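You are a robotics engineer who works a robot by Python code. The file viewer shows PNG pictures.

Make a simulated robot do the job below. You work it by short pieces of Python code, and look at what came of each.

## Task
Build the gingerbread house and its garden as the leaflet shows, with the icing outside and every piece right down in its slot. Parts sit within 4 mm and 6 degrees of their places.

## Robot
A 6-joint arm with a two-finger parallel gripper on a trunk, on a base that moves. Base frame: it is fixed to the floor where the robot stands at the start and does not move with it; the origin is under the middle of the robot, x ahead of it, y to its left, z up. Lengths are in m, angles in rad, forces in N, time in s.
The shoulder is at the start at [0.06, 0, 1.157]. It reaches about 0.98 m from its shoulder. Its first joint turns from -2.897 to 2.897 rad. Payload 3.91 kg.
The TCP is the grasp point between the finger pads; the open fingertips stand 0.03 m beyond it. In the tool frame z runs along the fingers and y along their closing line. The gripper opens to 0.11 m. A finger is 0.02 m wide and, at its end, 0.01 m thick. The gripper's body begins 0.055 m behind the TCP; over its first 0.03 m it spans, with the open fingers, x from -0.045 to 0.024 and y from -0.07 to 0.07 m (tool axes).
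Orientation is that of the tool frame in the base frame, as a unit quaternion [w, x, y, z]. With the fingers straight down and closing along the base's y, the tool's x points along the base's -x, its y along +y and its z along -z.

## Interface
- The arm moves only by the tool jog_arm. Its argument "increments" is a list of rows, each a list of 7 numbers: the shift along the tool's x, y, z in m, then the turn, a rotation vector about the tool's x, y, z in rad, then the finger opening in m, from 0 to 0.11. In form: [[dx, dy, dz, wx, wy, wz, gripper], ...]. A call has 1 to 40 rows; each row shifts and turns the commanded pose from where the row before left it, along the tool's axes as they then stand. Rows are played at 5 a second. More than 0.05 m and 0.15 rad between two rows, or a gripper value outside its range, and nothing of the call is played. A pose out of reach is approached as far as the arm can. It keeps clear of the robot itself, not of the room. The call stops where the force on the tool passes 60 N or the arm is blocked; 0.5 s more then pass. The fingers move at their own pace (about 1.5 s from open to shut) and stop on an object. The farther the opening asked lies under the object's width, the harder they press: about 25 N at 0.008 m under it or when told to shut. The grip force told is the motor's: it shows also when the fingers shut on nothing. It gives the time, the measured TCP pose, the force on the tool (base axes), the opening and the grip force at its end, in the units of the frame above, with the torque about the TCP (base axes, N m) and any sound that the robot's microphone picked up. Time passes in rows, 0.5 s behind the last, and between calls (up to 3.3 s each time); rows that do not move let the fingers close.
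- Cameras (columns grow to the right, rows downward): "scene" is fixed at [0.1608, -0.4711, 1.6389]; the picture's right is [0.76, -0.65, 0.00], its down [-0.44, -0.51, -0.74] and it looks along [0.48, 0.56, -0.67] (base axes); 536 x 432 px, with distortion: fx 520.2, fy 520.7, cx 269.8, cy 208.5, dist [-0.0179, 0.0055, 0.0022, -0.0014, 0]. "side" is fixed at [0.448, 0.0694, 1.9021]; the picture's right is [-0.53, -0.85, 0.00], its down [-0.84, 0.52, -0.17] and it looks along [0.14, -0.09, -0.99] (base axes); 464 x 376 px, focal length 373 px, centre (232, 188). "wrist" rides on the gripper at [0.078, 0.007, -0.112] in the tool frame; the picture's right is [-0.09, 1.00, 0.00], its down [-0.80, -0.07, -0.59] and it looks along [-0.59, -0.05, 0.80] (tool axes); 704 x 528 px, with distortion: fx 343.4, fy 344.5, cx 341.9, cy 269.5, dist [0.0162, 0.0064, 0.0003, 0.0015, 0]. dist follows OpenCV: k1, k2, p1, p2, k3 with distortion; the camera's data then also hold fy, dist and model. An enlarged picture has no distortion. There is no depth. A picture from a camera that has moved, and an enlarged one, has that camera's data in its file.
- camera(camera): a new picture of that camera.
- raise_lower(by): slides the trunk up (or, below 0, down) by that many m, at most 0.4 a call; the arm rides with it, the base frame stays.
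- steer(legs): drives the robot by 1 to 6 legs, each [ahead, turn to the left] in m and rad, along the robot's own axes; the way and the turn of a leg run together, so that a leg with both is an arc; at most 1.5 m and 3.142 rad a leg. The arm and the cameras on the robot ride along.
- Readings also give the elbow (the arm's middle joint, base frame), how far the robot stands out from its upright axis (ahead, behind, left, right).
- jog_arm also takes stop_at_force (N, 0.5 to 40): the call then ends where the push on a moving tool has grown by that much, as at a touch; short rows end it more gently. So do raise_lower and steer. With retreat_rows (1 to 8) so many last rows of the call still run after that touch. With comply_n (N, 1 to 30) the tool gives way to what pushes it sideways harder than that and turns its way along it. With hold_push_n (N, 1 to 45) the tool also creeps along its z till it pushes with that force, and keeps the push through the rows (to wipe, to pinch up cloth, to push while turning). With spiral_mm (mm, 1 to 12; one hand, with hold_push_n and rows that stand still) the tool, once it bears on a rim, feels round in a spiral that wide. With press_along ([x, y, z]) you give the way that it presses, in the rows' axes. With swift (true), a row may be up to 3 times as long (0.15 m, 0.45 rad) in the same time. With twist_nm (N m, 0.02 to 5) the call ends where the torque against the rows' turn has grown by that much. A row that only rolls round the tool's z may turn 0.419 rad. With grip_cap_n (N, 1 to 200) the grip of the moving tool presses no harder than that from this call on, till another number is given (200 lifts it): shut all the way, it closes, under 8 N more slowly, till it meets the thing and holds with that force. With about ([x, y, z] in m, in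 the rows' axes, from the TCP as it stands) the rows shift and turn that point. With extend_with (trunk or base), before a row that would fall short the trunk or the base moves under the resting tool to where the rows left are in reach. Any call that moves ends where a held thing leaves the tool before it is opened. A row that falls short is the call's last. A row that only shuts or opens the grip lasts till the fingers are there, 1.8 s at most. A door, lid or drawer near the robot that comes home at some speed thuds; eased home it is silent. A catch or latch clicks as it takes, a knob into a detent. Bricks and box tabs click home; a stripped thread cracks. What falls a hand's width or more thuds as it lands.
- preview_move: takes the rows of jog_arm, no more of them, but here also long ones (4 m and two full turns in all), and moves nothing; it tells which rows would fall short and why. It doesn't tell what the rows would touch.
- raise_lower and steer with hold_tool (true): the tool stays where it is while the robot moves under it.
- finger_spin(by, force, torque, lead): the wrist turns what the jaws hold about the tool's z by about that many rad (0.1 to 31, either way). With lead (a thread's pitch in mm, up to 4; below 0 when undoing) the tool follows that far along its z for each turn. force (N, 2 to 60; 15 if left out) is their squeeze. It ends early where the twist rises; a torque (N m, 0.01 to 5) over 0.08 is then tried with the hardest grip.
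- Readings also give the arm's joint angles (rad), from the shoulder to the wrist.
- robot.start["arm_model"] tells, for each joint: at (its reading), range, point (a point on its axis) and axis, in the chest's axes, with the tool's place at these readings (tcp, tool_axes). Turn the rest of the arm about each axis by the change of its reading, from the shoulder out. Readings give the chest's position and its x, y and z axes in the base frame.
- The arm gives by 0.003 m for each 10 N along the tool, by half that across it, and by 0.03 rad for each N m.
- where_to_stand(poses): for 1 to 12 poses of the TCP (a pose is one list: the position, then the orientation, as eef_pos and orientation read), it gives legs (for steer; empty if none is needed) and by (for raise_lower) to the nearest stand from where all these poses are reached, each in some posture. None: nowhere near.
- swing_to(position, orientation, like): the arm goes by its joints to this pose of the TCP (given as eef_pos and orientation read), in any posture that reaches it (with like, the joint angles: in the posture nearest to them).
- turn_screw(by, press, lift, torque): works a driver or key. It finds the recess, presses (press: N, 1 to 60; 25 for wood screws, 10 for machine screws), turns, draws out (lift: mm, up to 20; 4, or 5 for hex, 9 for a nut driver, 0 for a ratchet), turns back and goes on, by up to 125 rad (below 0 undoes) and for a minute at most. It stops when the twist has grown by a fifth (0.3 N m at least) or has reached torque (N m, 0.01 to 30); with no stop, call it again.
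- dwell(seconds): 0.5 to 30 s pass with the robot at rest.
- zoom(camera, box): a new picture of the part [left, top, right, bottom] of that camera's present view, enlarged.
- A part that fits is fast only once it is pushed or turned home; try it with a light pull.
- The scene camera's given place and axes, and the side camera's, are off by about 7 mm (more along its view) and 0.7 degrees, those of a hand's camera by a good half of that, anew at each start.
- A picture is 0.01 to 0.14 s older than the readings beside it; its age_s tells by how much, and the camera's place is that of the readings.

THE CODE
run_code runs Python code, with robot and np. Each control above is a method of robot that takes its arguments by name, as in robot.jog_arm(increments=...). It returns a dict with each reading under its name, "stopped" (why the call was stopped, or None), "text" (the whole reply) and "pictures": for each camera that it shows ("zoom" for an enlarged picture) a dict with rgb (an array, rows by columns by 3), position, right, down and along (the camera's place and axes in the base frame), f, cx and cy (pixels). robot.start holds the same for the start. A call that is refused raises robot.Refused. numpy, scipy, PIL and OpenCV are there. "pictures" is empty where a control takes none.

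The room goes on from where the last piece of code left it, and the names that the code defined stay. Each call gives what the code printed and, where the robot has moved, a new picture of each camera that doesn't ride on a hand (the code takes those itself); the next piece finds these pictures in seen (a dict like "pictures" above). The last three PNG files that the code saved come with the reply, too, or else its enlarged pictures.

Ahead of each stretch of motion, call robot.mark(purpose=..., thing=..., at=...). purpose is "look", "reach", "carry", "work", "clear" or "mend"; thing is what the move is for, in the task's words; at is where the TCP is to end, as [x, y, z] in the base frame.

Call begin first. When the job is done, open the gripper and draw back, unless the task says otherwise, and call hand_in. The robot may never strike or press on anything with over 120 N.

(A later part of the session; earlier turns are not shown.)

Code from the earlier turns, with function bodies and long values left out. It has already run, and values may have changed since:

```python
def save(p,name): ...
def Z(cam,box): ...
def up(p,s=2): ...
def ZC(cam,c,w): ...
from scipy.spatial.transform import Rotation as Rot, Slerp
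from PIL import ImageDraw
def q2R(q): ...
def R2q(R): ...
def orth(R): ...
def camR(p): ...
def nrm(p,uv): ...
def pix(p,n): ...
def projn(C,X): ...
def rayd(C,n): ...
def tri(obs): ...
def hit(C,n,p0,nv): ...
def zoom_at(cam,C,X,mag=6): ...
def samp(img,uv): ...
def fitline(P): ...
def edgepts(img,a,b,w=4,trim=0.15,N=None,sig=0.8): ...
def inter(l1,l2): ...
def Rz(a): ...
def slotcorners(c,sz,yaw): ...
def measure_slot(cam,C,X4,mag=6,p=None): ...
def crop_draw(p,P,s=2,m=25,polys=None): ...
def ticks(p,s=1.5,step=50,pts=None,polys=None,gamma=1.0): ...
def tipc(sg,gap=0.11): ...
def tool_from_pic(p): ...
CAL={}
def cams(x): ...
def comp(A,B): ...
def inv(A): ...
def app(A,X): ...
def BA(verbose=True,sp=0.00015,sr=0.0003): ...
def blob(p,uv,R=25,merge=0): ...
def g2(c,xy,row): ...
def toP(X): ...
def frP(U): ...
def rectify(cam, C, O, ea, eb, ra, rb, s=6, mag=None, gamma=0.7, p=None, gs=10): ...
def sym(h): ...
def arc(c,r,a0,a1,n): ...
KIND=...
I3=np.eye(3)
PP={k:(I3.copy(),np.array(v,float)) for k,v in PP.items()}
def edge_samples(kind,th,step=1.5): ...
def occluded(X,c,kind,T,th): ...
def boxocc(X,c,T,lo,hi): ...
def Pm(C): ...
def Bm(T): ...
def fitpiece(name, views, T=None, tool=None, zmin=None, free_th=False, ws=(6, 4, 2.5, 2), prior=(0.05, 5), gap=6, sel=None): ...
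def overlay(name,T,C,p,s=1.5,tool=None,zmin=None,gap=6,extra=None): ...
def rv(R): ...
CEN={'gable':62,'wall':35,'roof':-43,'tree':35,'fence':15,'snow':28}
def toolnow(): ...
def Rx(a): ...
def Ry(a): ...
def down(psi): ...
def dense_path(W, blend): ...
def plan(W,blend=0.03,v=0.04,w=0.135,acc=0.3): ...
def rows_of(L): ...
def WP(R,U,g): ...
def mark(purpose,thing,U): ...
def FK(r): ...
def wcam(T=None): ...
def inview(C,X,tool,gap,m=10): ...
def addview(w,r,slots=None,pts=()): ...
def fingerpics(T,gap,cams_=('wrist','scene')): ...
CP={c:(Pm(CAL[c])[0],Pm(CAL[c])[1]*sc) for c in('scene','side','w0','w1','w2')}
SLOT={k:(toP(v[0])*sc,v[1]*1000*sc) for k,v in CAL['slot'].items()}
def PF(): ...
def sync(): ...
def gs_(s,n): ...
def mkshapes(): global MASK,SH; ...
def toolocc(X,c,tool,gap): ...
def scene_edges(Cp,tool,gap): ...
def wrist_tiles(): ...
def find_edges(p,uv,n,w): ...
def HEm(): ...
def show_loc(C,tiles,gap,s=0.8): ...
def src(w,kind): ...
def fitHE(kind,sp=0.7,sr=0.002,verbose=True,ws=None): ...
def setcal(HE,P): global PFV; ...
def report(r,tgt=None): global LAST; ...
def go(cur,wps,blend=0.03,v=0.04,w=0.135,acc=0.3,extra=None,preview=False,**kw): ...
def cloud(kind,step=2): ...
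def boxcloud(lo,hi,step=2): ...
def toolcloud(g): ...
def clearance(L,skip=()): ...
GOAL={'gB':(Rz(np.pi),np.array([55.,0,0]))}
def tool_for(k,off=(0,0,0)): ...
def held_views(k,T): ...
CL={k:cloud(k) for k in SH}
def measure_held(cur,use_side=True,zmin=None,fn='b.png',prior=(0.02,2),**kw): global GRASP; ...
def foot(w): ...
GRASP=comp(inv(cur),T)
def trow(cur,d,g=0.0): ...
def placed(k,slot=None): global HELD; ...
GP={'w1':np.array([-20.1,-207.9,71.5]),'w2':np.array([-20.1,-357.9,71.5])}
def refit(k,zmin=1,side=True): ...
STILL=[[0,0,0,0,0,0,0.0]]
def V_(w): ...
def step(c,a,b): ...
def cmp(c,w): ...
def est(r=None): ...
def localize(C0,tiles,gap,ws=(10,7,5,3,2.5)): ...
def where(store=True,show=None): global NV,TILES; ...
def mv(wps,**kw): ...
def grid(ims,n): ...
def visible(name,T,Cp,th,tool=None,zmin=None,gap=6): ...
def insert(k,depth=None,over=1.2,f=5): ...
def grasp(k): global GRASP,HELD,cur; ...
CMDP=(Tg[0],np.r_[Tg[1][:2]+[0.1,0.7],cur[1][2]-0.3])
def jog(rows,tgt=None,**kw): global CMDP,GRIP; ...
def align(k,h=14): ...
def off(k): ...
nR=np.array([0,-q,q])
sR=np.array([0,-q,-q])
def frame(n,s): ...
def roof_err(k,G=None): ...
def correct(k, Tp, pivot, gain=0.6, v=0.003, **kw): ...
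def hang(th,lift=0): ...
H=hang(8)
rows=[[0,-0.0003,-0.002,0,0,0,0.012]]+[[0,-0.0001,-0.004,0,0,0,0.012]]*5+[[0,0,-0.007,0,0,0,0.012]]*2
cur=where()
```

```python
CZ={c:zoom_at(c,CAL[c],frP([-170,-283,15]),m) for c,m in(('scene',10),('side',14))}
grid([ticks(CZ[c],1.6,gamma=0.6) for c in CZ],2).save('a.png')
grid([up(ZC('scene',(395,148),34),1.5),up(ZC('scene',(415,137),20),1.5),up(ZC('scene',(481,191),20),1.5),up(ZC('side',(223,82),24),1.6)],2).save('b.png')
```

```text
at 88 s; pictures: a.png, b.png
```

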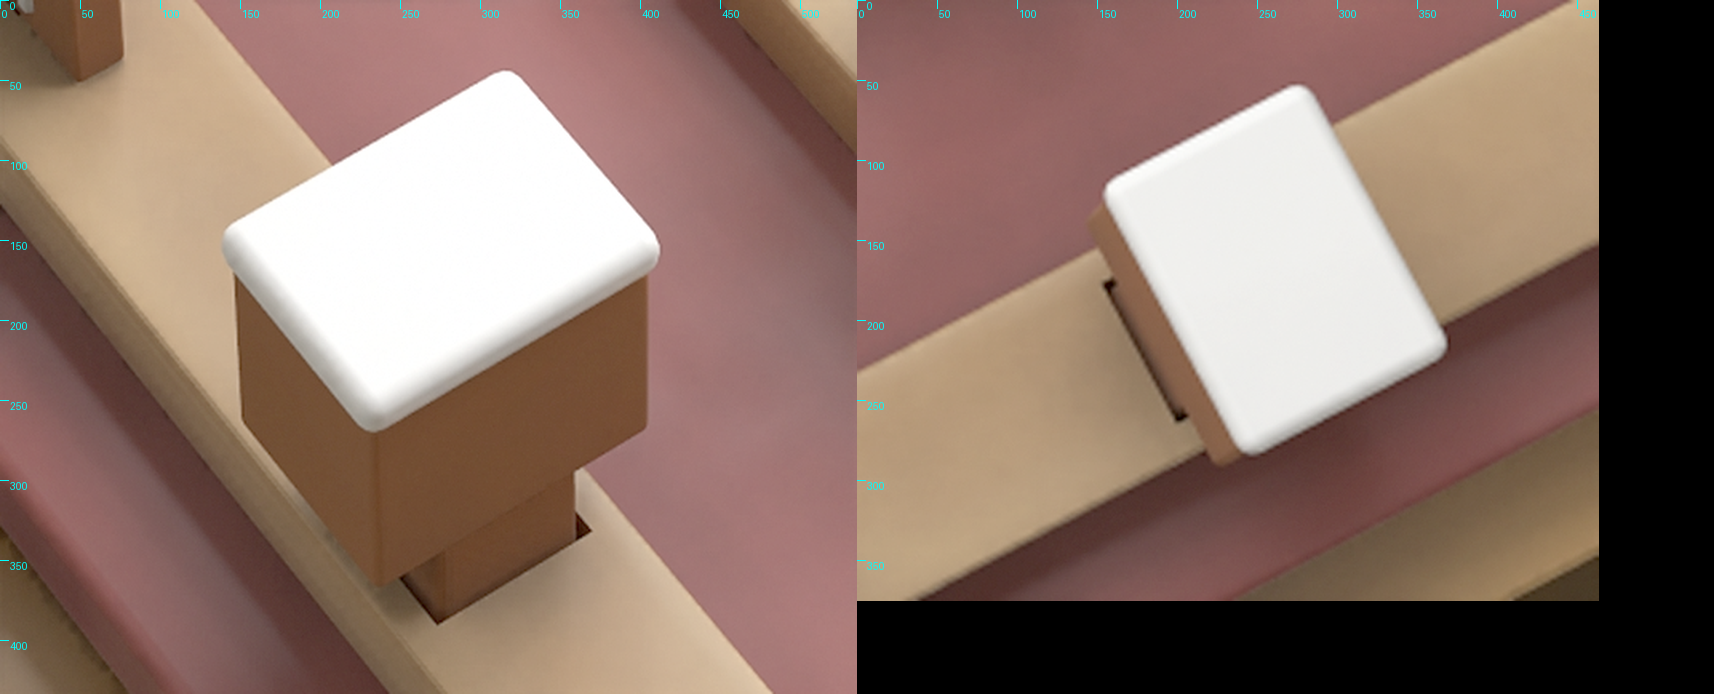

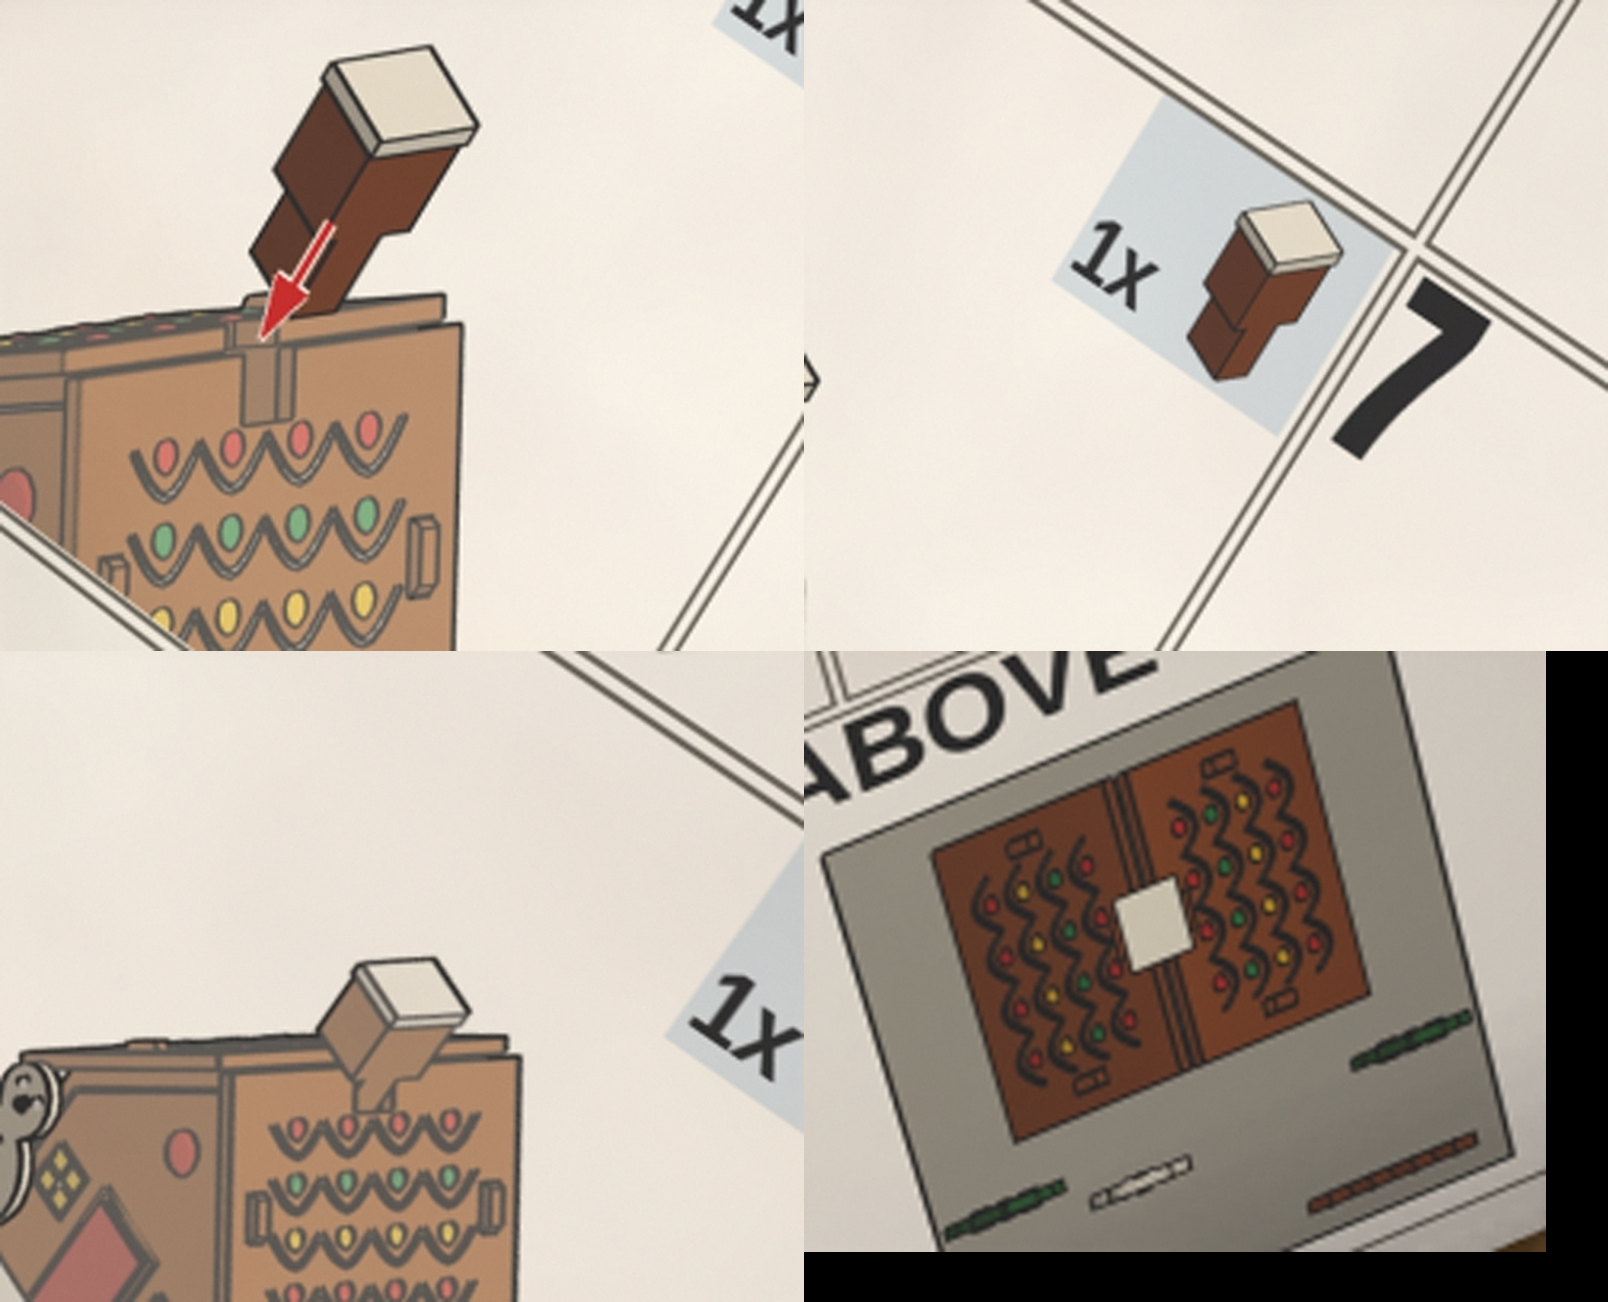

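```python
def hp(c,xy,p0,n): return hit(CP[c],nrm(CZ[c],g2(c,xy,0)),p0,n).round(1)
print('rack hole',[hp('scene',xy,(0,0,-5.5),(0,0,1)) for xy in[(438,625),(593,530)]],[hp('side',xy,(0,0,-5.5),(0,0,1)) for xy in[(1102,285),(1178,424)]])
for a,b in[((222,238),(1244,459)),((507,66),(1305,80)),((660,247),(1452,352)),((373,420),(1452,352))]: pass
for a,b in[((222,238),(1244,459)),((507,68),(1100,186)),((661,248),(1305,80)),((373,422),(1452,352)),((241,423),(1216,469))]:
    X,e=tri([(CP['scene'],nrm(CZ['scene'],g2('scene',a,0))),(CP['side'],nrm(CZ['side'],g2('side',b,0)))]);print(X.round(1),e[0])
rectify('scene',CAL['scene'],(-170,-296,0),(1,0,0),(0,0,1),(-25,25),(-15,50),14,gs=5,mag=10).save('a.png')
```

```text
rack hole [array([-179.3, -297.6,   -5.5]), array([-161. , -297.5,   -5.5])] [array([-161.1, -274.2,   -5.5]), array([-179.2, -274.4,   -5.5])]
[-186.6 -273.    34.6] 0.2535326746837936
[-153.3 -273.    35.3] 0.3142880725131756
[-153.4 -298.7   35.6] 0.4171151040175159
[-186.9 -298.9   35.6] 0.18027038692954012
[-186.  -274.1    5.6] 0.00862382392980809
at 88 s; pictures: a.png
```

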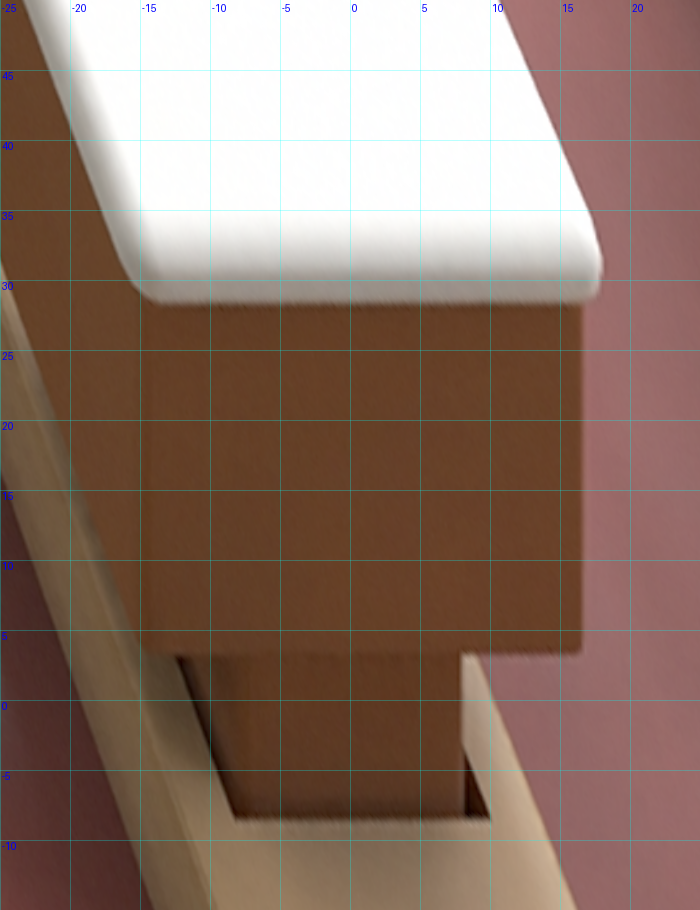

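```python
CHP=(I3.copy(),np.array([-170.1,-285.9,5.8]))
CL['chim']=np.vstack([boxcloud((-16,-12,0),(16,12,27),1),boxcloud((-17.3,-13.5,27),(17.3,13.5,31),1),boxcloud((-7.5,-10,-24),(7.5,10,0),1)]);KIND['ch']='chim'
CHIM=app(CHP,CL['chim'])
GP['ch']=CHP[1]+[0,0,36.5]
wps=[(CMDP[0],app(CMDP,[0,0,-25])+[0,-10,10],0.012),(down(0),GP['ch']+[25,70,150],0.05),(down(0),GP['ch']+[0,0,80],0.05),(down(0),GP['ch'],0.046)]
wps=[(Rx(-0.5)@down(0),CMDP[1]+[-10,-5,40],0.016),(down(0),GP['ch']+[0,0,125],0.05),(down(0),GP['ch'],0.046)]
L=mv(wps,blend=0.04,v=[0.03,0.04,0.025],preview=True);clearance(L)
```

```text
17 every row is in reach
T:r1 13 | T:r1 18 | T:r1 33 | T:r2 46 | T:r2 49 |  |  |  |  |  |  |  |  | T:ch 49 | T:ch 25 | T:ch 10 | T:ch 10 | T:ch 10
at 88 s; pictures: scene, side
```

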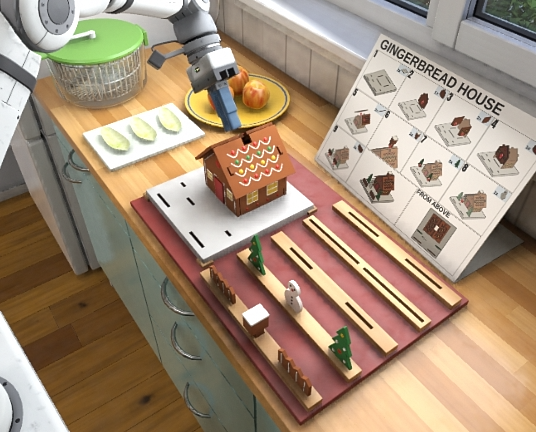

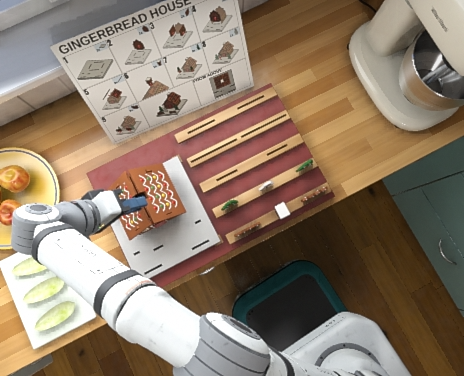

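```python
mark('reach','chimney',GP['ch'])
r=mv(wps,blend=0.04,v=[0.03,0.04,0.025])
cur=where();print(rv(cur[0]@down(0).T))
for k in('r1','r2'): refit(k);roof_err(k)
for k in('r1','r2'): print(k,app(PP[k],[[3,9,-16.1],[3,-9,-16.1],[-3,9,0],[-3,-9,0]]).round(2))
grid([up(Z('wrist',[235,120,470,320]),1),up(zoom_at('side',CAL['side'],frP([0,0,120]),6),1.4)],2).save('a.png')
```

```text
t 91.9 stop None | fk(P) [-169.66 -285.63   41.89] F(P) [-0.6  0.4 -0.6] M [-0.03  0.01 -0.01] gap 0.0469 0.1
   est-cmd [-0.24 -1.4  -0.11] [0.01 0.15 0.28] q [0.223, 0.454, 0.0, 2.211, 0.0, 0.48, -0.145]
vis [-170.22 -286.22   42.13] vis-est [ 0.11  1.08 -0.05] [ 0.04 -0.    0.01] 287 0.38 [0.06 0.08 0.05]
[0.0497 0.15   0.291 ]
r1 [  0.32   2.9  129.34] [ 0.27 -0.16 -0.15] 427 0.24
holes (u,s,n) [[0.31, 2.24, -0.94], [0.31, 1.82, -0.93]] ridge n -1.17 eave n -0.77
r2 [ -0.47  -3.62 131.47] [-0.26  0.11 -0.16] 460 0.24
holes (u,s,n) [[-0.83, 0.87, 0.75], [-0.83, 0.5, 0.68]] ridge n 0.49 eave n 0.87
r1 [[  9.38  12.2  115.91]
 [ -8.62  12.25 115.86]
 [  9.32   4.99 131.5 ]
 [ -8.68   5.03 131.45]]
r2 [[ -9.52 -12.92 118.02]
 [  8.48 -12.97 117.99]
 [ -9.47  -5.7  133.61]
 [  8.53  -5.75 133.58]]
at 92 s; pictures: scene, side, a.png
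```

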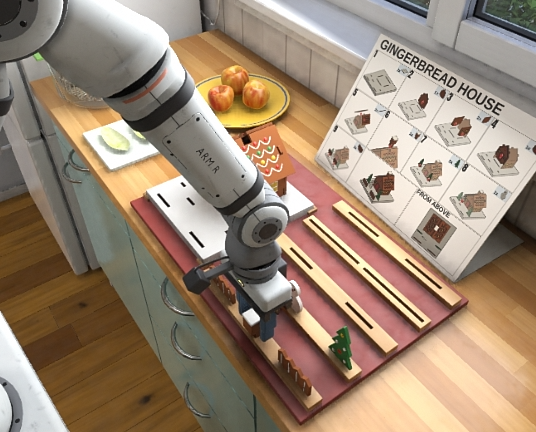

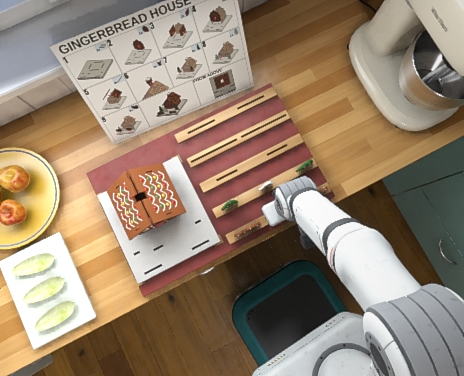

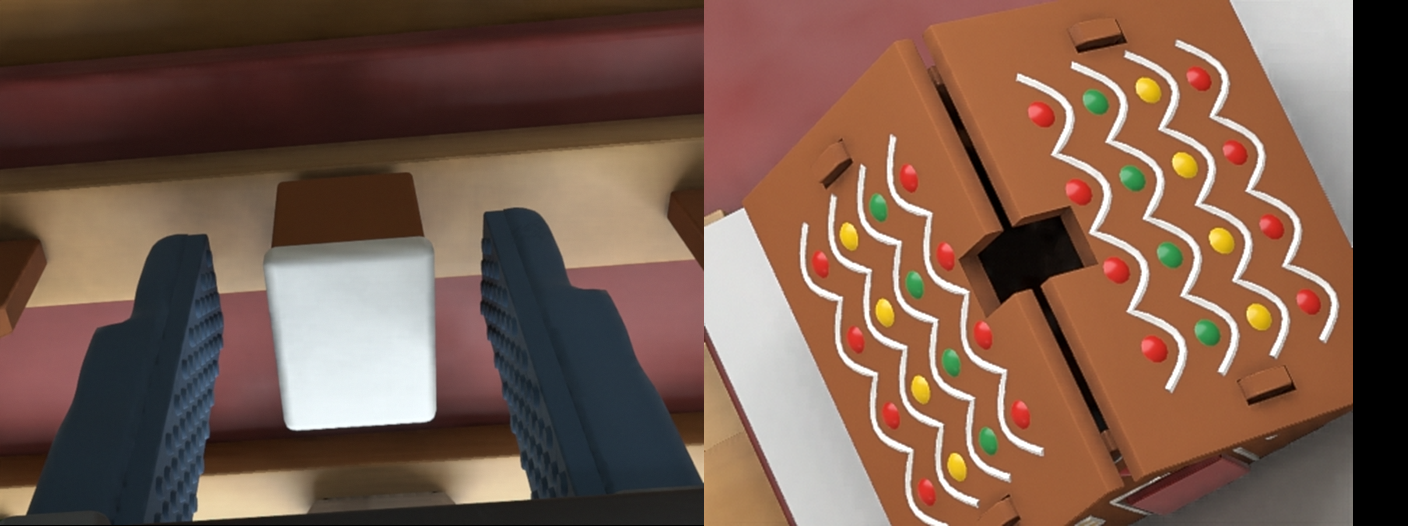

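```python
def Rd(v): return Rot.from_rotvec(np.radians(v)).as_matrix()
PP['r1']=(Rd([0.09,-0.13,-0.25])@GOAL['r1'][0],np.array([0.0,2.75,130.9]));PP['r2']=(Rd([-0.27,0.08,-0.19])@GOAL['r2'][0],np.array([-0.42,-3.52,130.87]))
r=jog([[0,0,0,0,0,0,0.0]]);cur=where();HELD='ch';GRASP=comp(inv(cur),CHP);print(GRASP)
GRASP=(orth(GRASP[0]*np.array([[1,0,1],[0,1,0],[1,0,1]])),GRASP[1]*[1,0,1])
GOAL['ch']=(I3,np.array([-0.2,-0.4,132.9]));Tg=tool_for('ch')
wps=[(CMDP[0],CMDP[1]+[0,0,22],0),(CMDP[0],CMDP[1]+[0,0,125],0),(Tg[0],Tg[1]+[0,0,80],0),(Tg[0],Tg[1]+[0,0,30],0)];vs=[0.012,0.035,0.04,0.02]
L=mv(wps,blend=0.04,v=vs,preview=True);clearance(L)
up(Z('wrist',[235,120,470,320]),0.8).save('a.png')
```

```text
t 92.7 stop None | fk(P) [-169.28 -285.87   41.89] F(P) [-0.7 -1.3  0.2] M [-0.04 -0.03  0.01] gap 0.0253 25.3
    {'mean force': [-0.07, -0.22, 0.23]}
   est-cmd [-0.29 -1.21 -0.4 ] [-0.02  0.1   0.27] q [0.223, 0.454, 0.0, 2.211, -0.002, 0.478, -0.143]
vis [-170.33 -285.84   41.61] vis-est [ 0.06  1.26 -0.29] [ 0.03 -0.    0.03] 289 0.32 [0.06 0.08 0.05]
(array([[-1.    , -0.0052,  0.0017],
       [-0.0052,  1.    ,  0.0001],
       [-0.0017,  0.0001, -1.    ]]), array([-0.2896, -0.0601, 35.8144]))
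18 every row is in reach
T:f2 47 H:f2 49 | T:f2 47 H:f2 49 | T:f2 48 H:f2 49 | T:f2 52 H:f2 51 |  H:f2 52 |  |  |  |  |  |  |  |  |  H:r2 57 |  H:r2 49 |  H:r2 46 | T:r1 59 H:r1 29 | T:r1 42 H:r1 12 | T:r1 36 H:r1 6
at 93 s; pictures: scene, side, a.png
```

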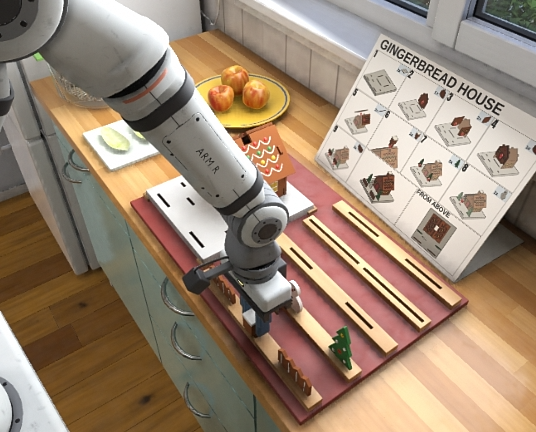

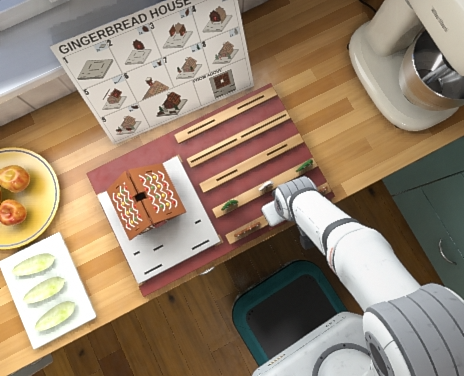

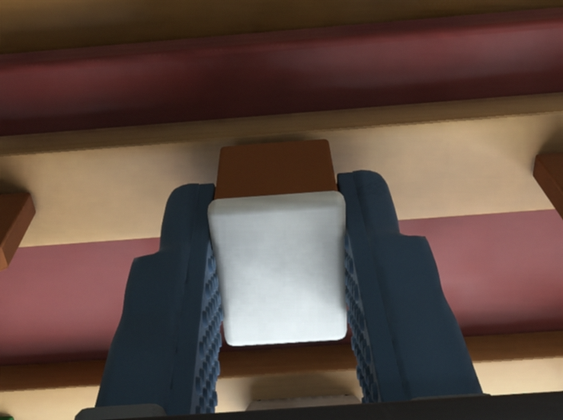

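```python
mark('carry','chimney',Tg[1])
r=mv(wps,blend=0.04,v=vs,extra=STILL)
cur=where();T=comp(cur,GRASP);print(T[1],rv(T[0]))
def boxedges(lo,hi):
    C=np.array([[x,y,z] for x in(lo[0],hi[0]) for y in(lo[1],hi[1]) for z in(lo[2],hi[2])],float);o=[]
    for i in range(8):
        for j in range(i):
            if (C[i]!=C[j]).sum()==1: o.append(np.linspace(C[i],C[j],9))
    return np.vstack(o)
CE=np.vstack([boxedges((-16,-12,0),(16,12,27)),boxedges((-7.5,-10,-24),(7.5,10,0))])
def chshow(T):
    ims=[]
    for cam,C,m in(('scene',CAL['scene'],9),('wrist',Bm(comp(cur,HEm())),4)):
        p=zoom_at(cam,C,frP(app(T,[0,0,-8])),m);im=ticks(p,1.3,0,gamma=.7);d=ImageDraw.Draw(im)
        for u in pix(p,projn(Pm(C),app(T,CE)))*1.3: d.rectangle([u[0]-.5,u[1]-.5,u[0]+.5,u[1]+.5],fill=(0,255,255))
        ims.append(im)
    grid(ims,2).save('a.png')
chshow(T)
```

```text
t 96.7 stop None | fk(P) [  0.07   0.95 198.38] F(P) [-0.1 -0.5 -0.6] M [-0.04 -0.02  0.02] gap 0.0253 25.3
   est-cmd [ 0.67 -0.37 -0.24] [0.02 0.05 0.23] q [-0.293, 0.634, 0.0, 1.344, 0.002, 1.166, 0.372]
vis [ -0.19  -0.17 198.84] vis-est [-0.44  0.6   0.37] [-0.03  0.   -0.03] 676 0.34 [0.07 0.07 0.07]
[  0.0029  -0.1735 163.0235] [-0.0062  0.0486  0.2018]
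at 97 s; pictures: scene, side, a.png
```

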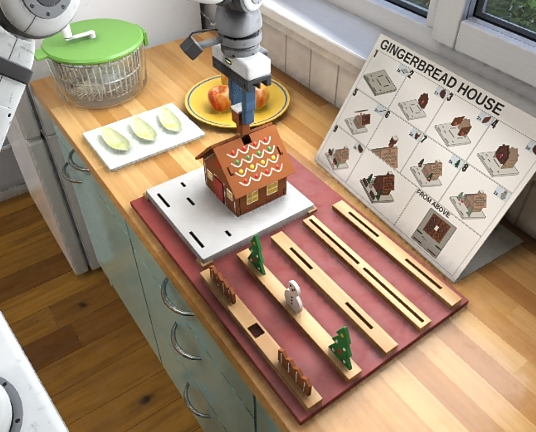

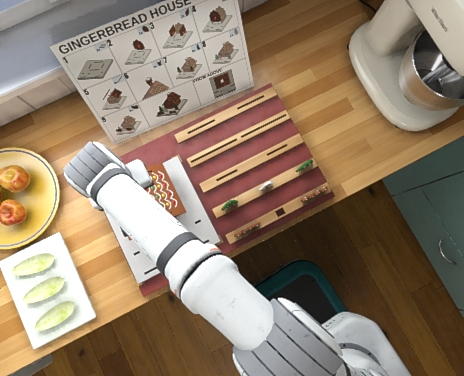

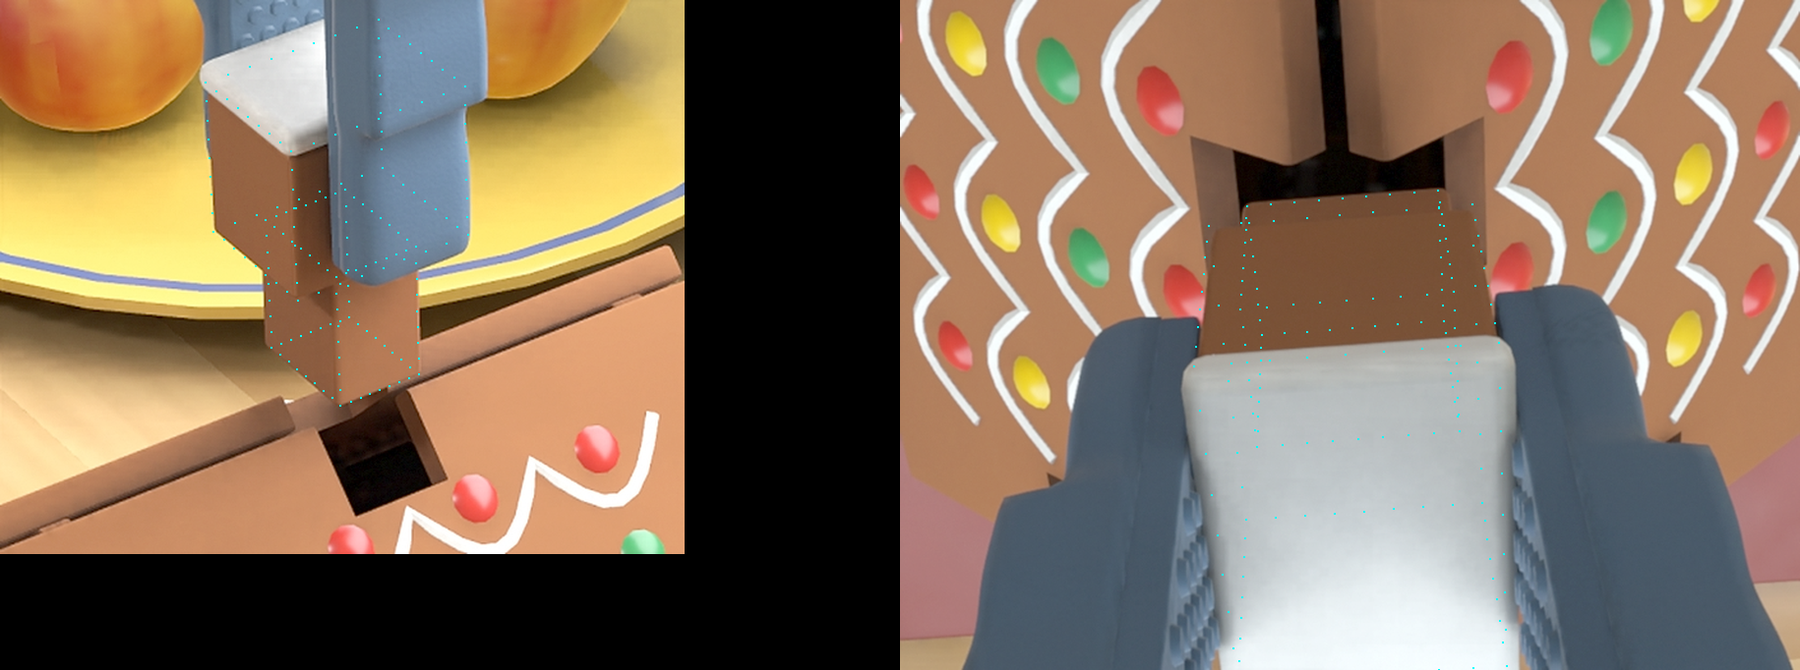

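```python
rows=[trow(CMDP,(-0.15,-0.2,-3))]+[trow(CMDP,(0,0,-2.5))]*2+[trow(CMDP,(0,0,-4.5))]*4+[trow(CMDP,(0,0,-2.2))]+[trow(CMDP,(0,0,-1.2))]*2
r=jog(rows,stop_at_force=3)
cur=where();T=comp(cur,GRASP);print(T[1],rv(T[0]));chshow(T)
```

```text
t 99.8 stop stopped in row 10: the force on the tool changed by as much as was asked; the commanded pose now lies on the row's line, as far along as the tool got | fk(P) [ -0.17  -0.53 169.55] F(P) [ 0.5 -0.4  1.3] M [0.02 0.   0.01] gap 0.0253 25.4
    {'stopped in row 10': "the force on the tool changed by as much as was asked; the commanded pose now lies on the row's line, as far along as the tool got"}
   est-cmd [ 0.1  -0.46  0.  ] [0.03 0.01 0.17] q [-0.291, 0.658, 0.0, 1.384, 0.002, 1.101, 0.372]
vis [ -0.93  -0.98 169.46] vis-est [-0.45  0.08  0.71] [-0.03  0.01 -0.02] 617 0.45 [0.06 0.06 0.07]
[ -0.7101  -0.9765 133.6478] [0.0025 0.0189 0.147 ]
at 100 s; pictures: scene, side, a.png
```

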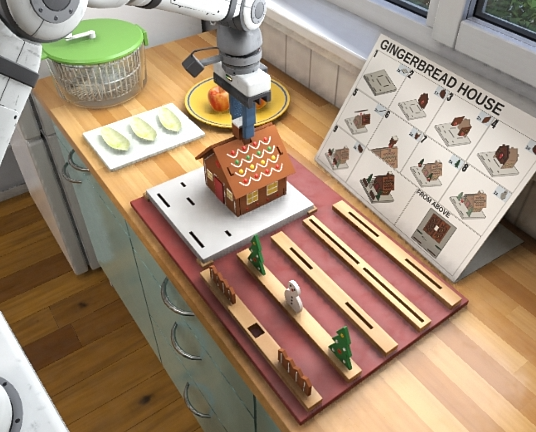

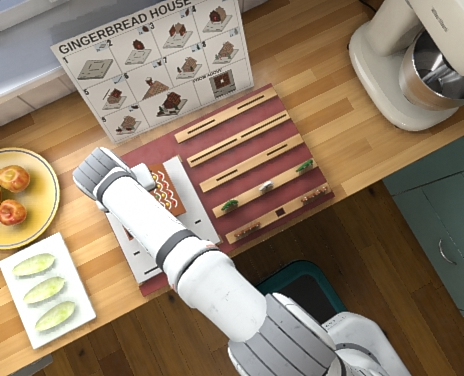

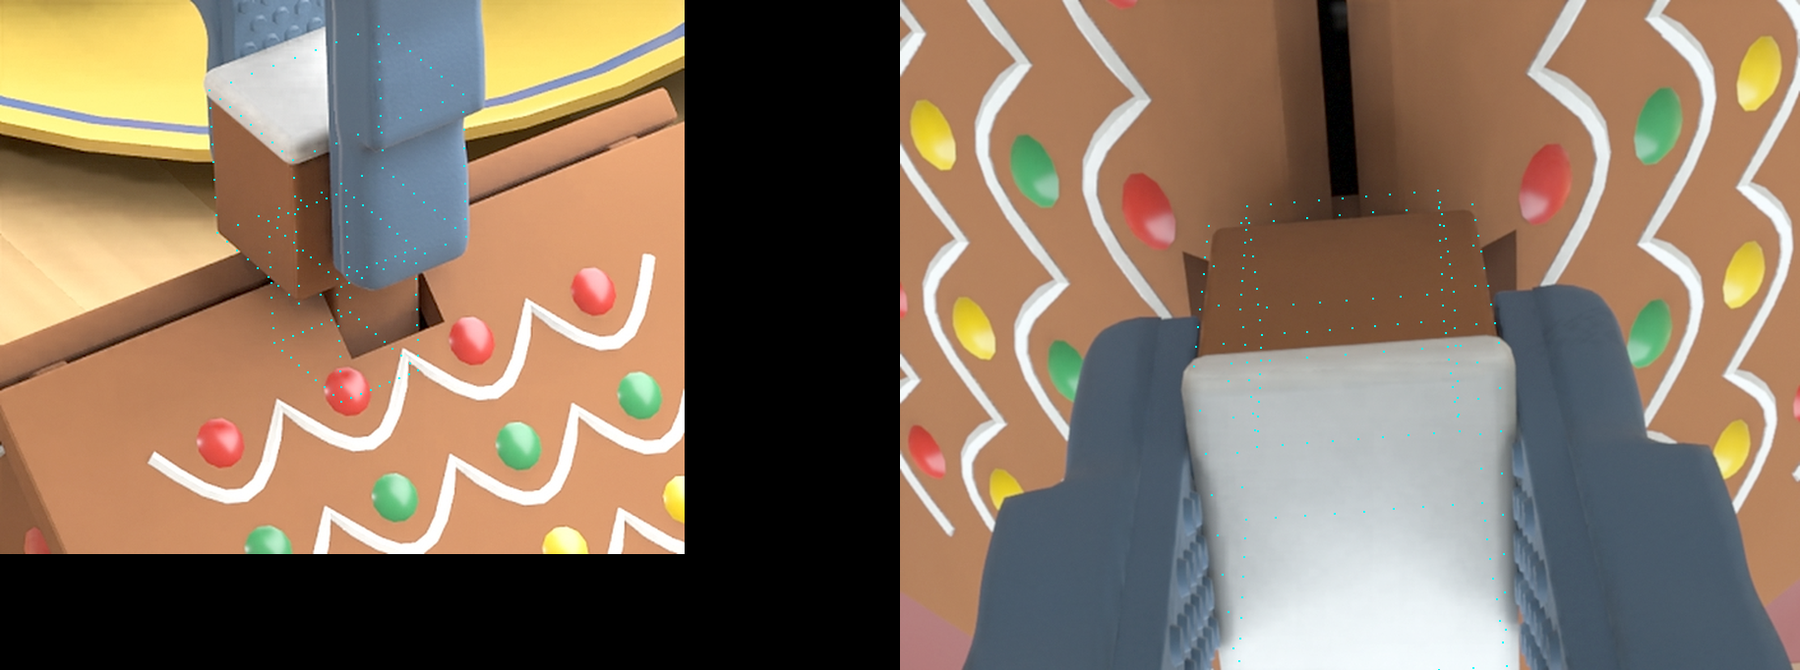

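```python
CHP=(T[0],T[1]-[0,0,0.5]);CHIM=app(CHP,CL['chim']);HELD=None
for k in('t1','t2'): GP[k]=np.r_[PP[k][1][:2],-5.5+81]
wps=[(CMDP[0],CMDP[1]+[0,0,55],0.046),(down(90),GP['t1']+[0,0,105],0.028),(down(90),GP['t1'],0.024)]
mark('clear','chimney',wps[0][1])
r=jog([[0,0,0,0,0,0,0.046]])
L=mv(wps,blend=[0.022,0.035],v=[0.025,0.04,0.025],preview=True);clearance(L)
chshow(CHP)
```

```text
t 100.3 stop None | fk(P) [ -0.16  -0.56 168.24] F(P) [0.7 0.2 0. ] M [-0.    0.02 -0.01] gap 0.0462 0.1
    {'mean force': [-0.18, 0.06, 0.28]}
   est-cmd [ 0.24 -0.45 -0.67] [0.01 0.13 0.17] q [-0.291, 0.66, 0.0, 1.384, 0.002, 1.101, 0.372]
21 every row is in reach
T:ch 9 | T:ch 9 | T:ch 9 | T:ch 21 | T:ch 26 | T:ch 24 | T:ch 20 | T:ch 24 | T:ch 37 | T:ch 55 |  |  |  |  |  |  |  | T:t1 44 | T:t1 21 | T:t1 9 | T:t1 9 | T:t1 9
at 100 s; pictures: scene, side, a.png
```

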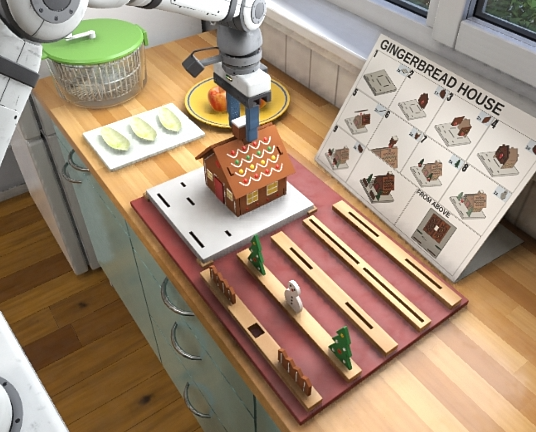

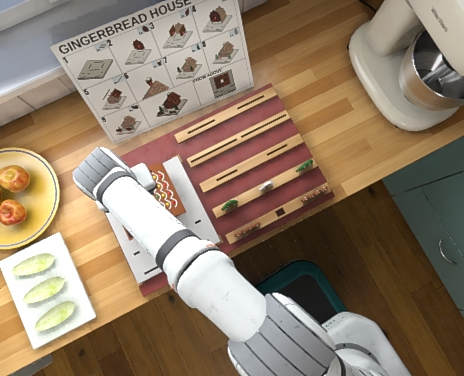

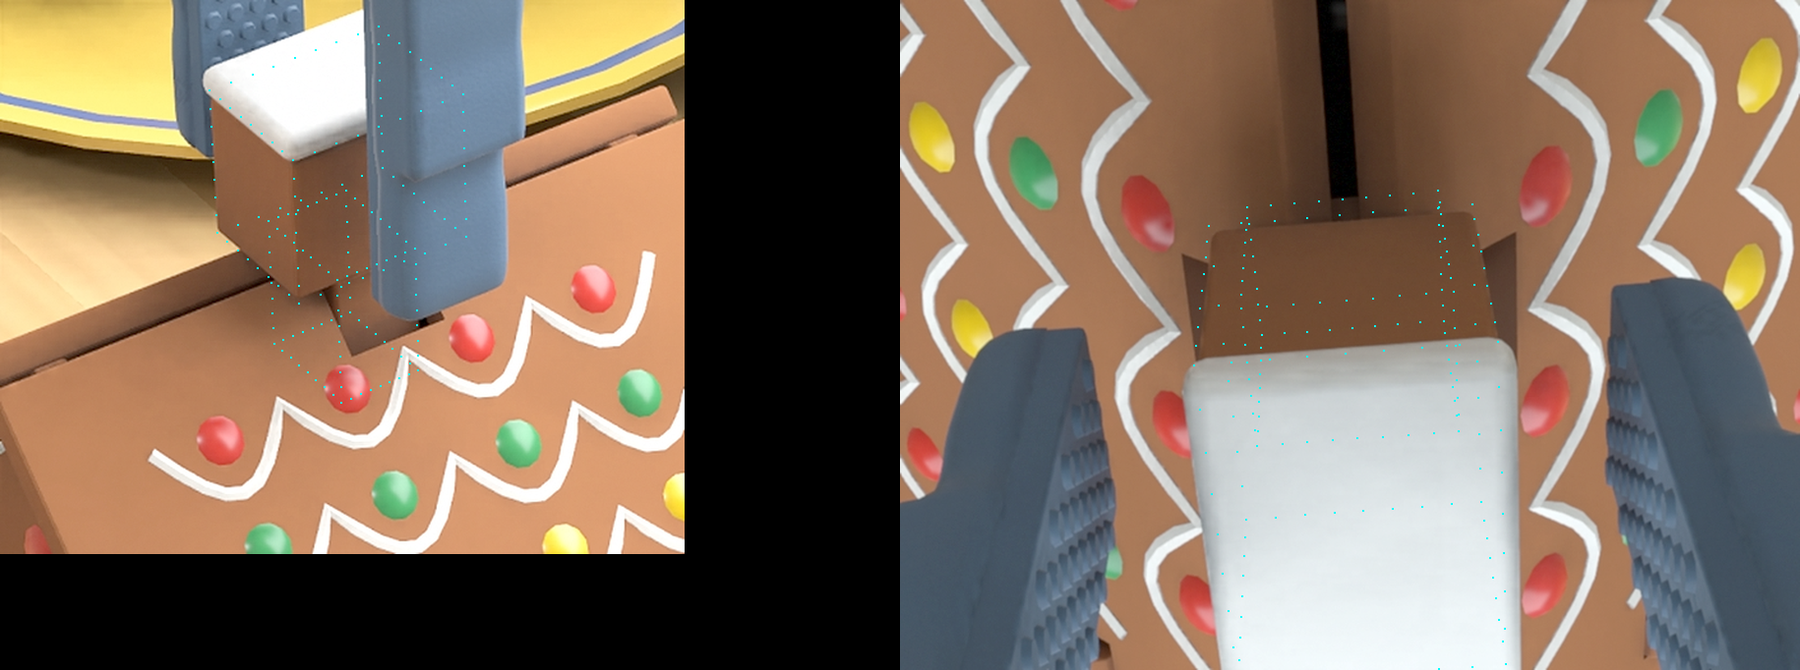

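```python
mark('reach','tree',GP['t1'])
r=mv(wps,blend=[0.022,0.035],v=[0.025,0.04,0.025])
cur=where();print(rv(cur[0]@down(90).T),GP['t1'])
up(Z('wrist',[235,100,470,320]),0.7).save('a.png')
```

```text
t 105.0 stop None | fk(P) [ -94.73 -177.2    75.6 ] F(P) [0.1 0.7 0. ] M [-0.    0.03 -0.04] gap 0.0233 0.0
   est-cmd [-0.1  -0.08  0.25] [0.02 0.18 0.03] q [-0.021, 0.506, 0.0, 1.965, 0.002, 0.674, -1.466]
vis [ -95.05 -178.13   76.12] vis-est [ 0.1  -0.05  0.38] [-0.   -0.   -0.01] 149 0.49 [0.12 0.1  0.18]
[0.0174 0.1796 0.0122] [ -95.0499 -177.9906   75.5   ]
at 105 s; pictures: scene, side, a.png
```

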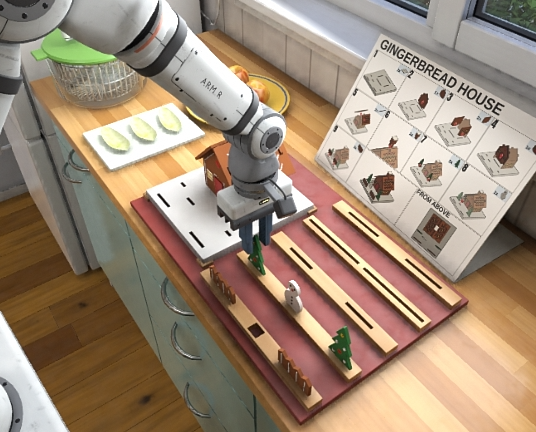

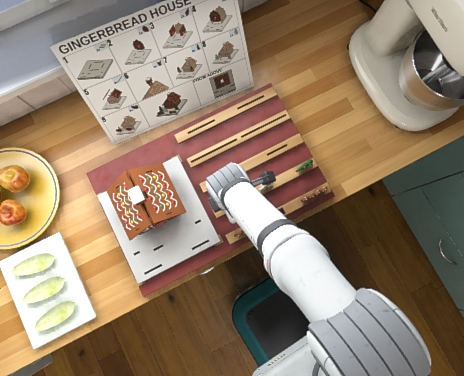

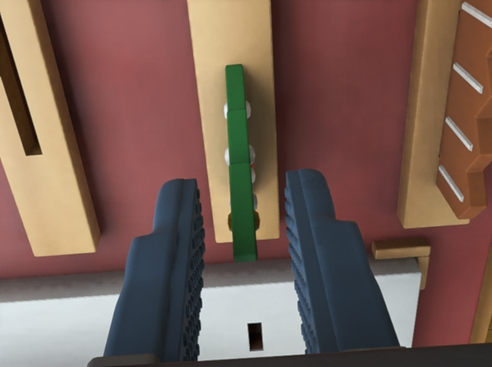

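```python
for k,s in(('t1','treeL'),('t2','treeR'),('sn','snow'),('f1','fenceL'),('f2','fenceR')):
    GOAL[k]=(I3,SLOT[s][0]);PP[k]=(I3.copy(),np.r_[PP[k][1][:2],-5.55])
grasp('t1')
Tg=tool_for('t1');print(Tg[1])
wps=[(CMDP[0],CMDP[1]+[0,0,20],0),(CMDP[0],CMDP[1]+[-8,0,60],0),(Tg[0],Tg[1]+[-25,-86,58],0),(Tg[0],Tg[1]+[-8,0,55],0),(Tg[0],Tg[1]+[0,0,16],0)];vs=[0.01,0.03,0.04,0.04,0.02]
L=mv(wps,blend=0.03,v=vs,preview=True);clearance(L+[WP(Tg[0],Tg[1],0.022)])
```

```text
t 105.7 stop None | fk(P) [ -94.63 -177.29   75.54] F(P) [ 0.7  0.1 -0.1] M [0.02 0.01 0.  ] gap 0.0056 25.6
    {'mean force': [-0.06, 0.11, -0.17]}
   est-cmd [ 0.06 -0.03  0.09] [0.02 0.18 0.03] q [-0.021, 0.506, 0.0, 1.965, 0.002, 0.674, -1.466]
vis [ -95.14 -177.92   75.66] vis-est [-0.15  0.1   0.07] [-0.01  0.   -0.02] 154 0.48 [0.12 0.09 0.2 ]
[ 0.0921 -0.3525 81.214 ]
[-95.02    86.0735  81.2144]
15 every row is in reach
 |  |  H:sn 60 |  |  |  |  H:r2 49 | T:r2 45 H:r2 40 | T:r2 34 H:r2 43 | T:r2 32 H:r2 47 | T:r1 31 H:r1 45 | T:r1 29 H:r1 39 | T:r1 32 H:r1 34 | T:r1 25 H:r1 29 | T:r1 16 H:r1 26 | T:r1 14 H:r1 25 | T:r1 6 H:r1 25
at 106 s; pictures: scene, side, a.png
```

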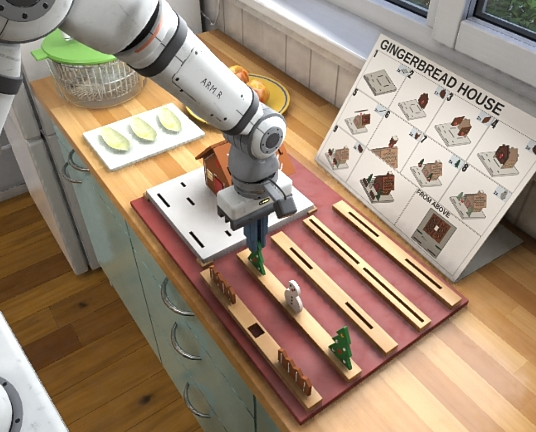

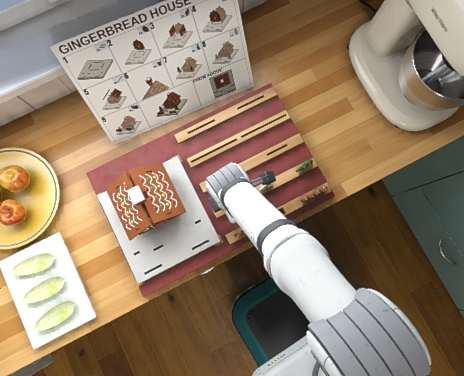

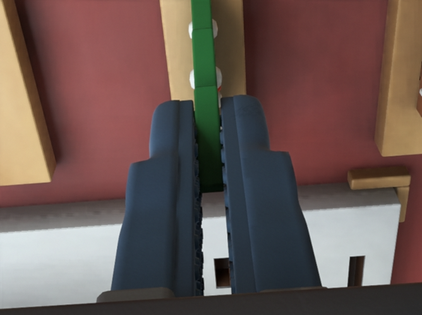

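```python
mark('carry','left tree',Tg[1])
r=mv(wps,blend=0.03,v=vs,extra=STILL)
def held_views(k,T):
    X=frP(app(T,[0,0,CEN[KIND[k]]]));return [(CAL['scene'],zoom_at('scene',CAL['scene'],X,5.3 if k[0] in 'gr' else 6 if k[0]=='w' else 8)),(CAL['side'],zoom_at('side',CAL['side'],X,6))]
cur=where();T=measure_held(cur,use_side=False,ws=(6,4,3,2),prior=(0.004,1));print(GRASP)
```

```text
t 109.1 stop None | fk(P) [-94.4   86.31  97.03] F(P) [-0.1  1.1 -0.8] M [-0.02  0.02  0.02] gap 0.0055 24.9
   est-cmd [ 0.03 -0.88  0.57] [ 0.09  0.21 -0.04] q [-0.492, 0.644, 0.0, 1.63, 0.003, 0.869, -0.993]
vis [-95.09  85.82  97.56] vis-est [-0.1   0.63 -0.22] [-0.01  0.01 -0.03] 496 0.25 [0.05 0.04 0.06]
piece [-95.31  85.93  15.97] pred [-95.39  85.86  16.35] rot err [ 0.05  0.2  -0.21] pred [ 0.08  0.22 -0.07] foot off [-0.35 -0.06 15.97] 219 0.24 [0.05 0.16 0.16]
(array([[ 0.0024, -1.    , -0.0009],
       [-1.    , -0.0024, -0.0005],
       [ 0.0005,  0.0009, -1.    ]]), array([ 0.03  , -0.0147, 81.6   ]))
at 109 s; pictures: scene, side, b.png
```

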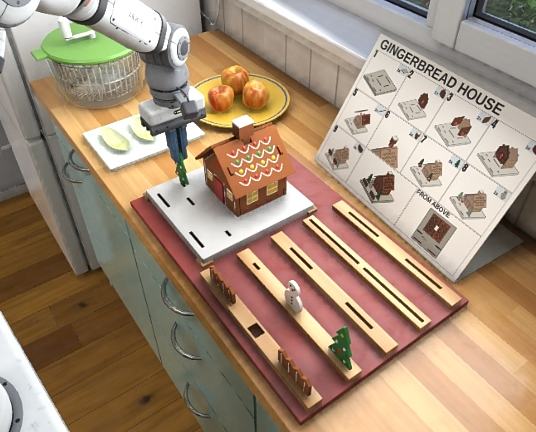

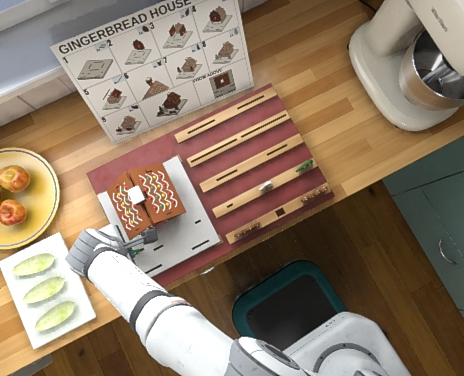

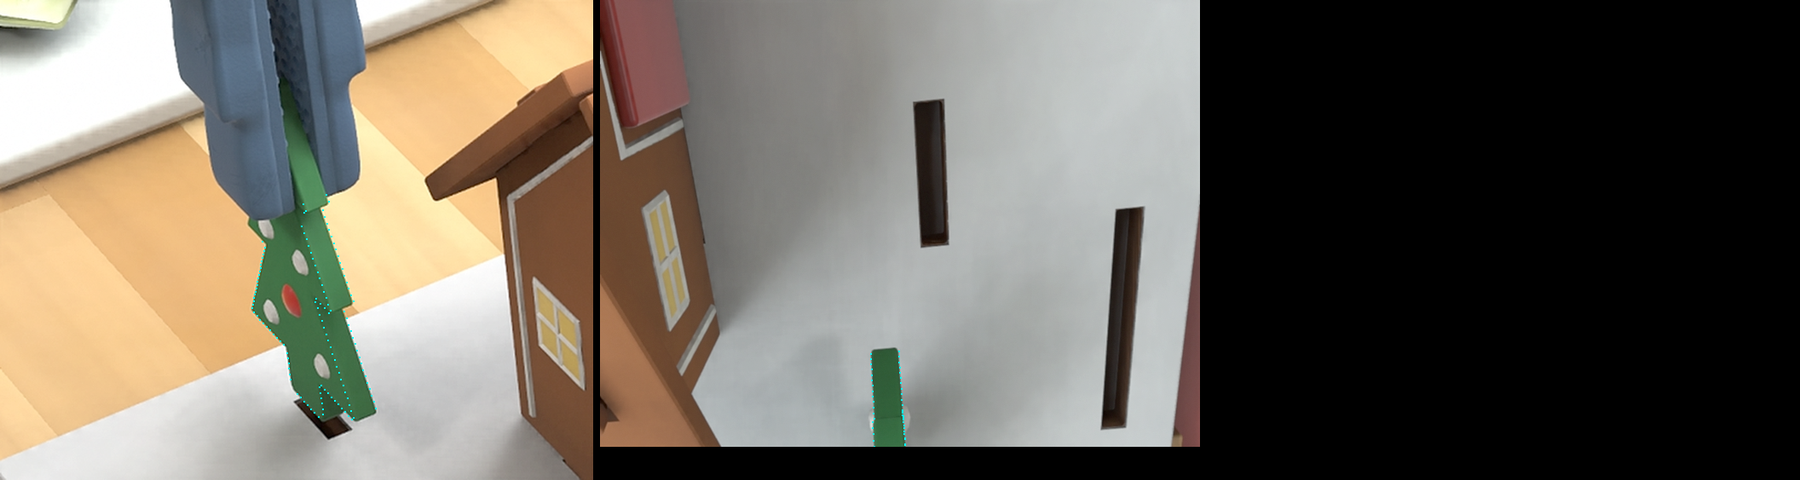

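```python
r=insert('t1',over=1.3)
cur=where();T=measure_held(cur,use_side=False,zmin=1,prior=(0.004,1))
```

```text
t 111.3 stop None | fk(P) [-93.53  86.87  81.89] F(P) [-0.4  1.5  2.1] M [ 0.04 -0.03  0.02] gap 0.0055 25.4
   est-cmd [ 0.08 -0.77  1.96] [0.08 0.12 0.01] q [-0.492, 0.668, 0.0, 1.635, 0.003, 0.838, -0.995]
vis [-94.38  85.94  81.42] vis-est [ 0.2   0.57 -0.48] [-0.    0.07 -0.07] 475 0.26 [0.05 0.03 0.05]
piece [-94.73  86.13  -0.69] pred [-94.56  86.04  -0.17] rot err [ 0.12  0.28 -0.13] pred [ 0.04  0.16 -0.19] foot off [ 0.21  0.16 -0.69] 151 0.24 [0.09 0.17 0.3 ]
at 111 s; pictures: scene, side, b.png
```

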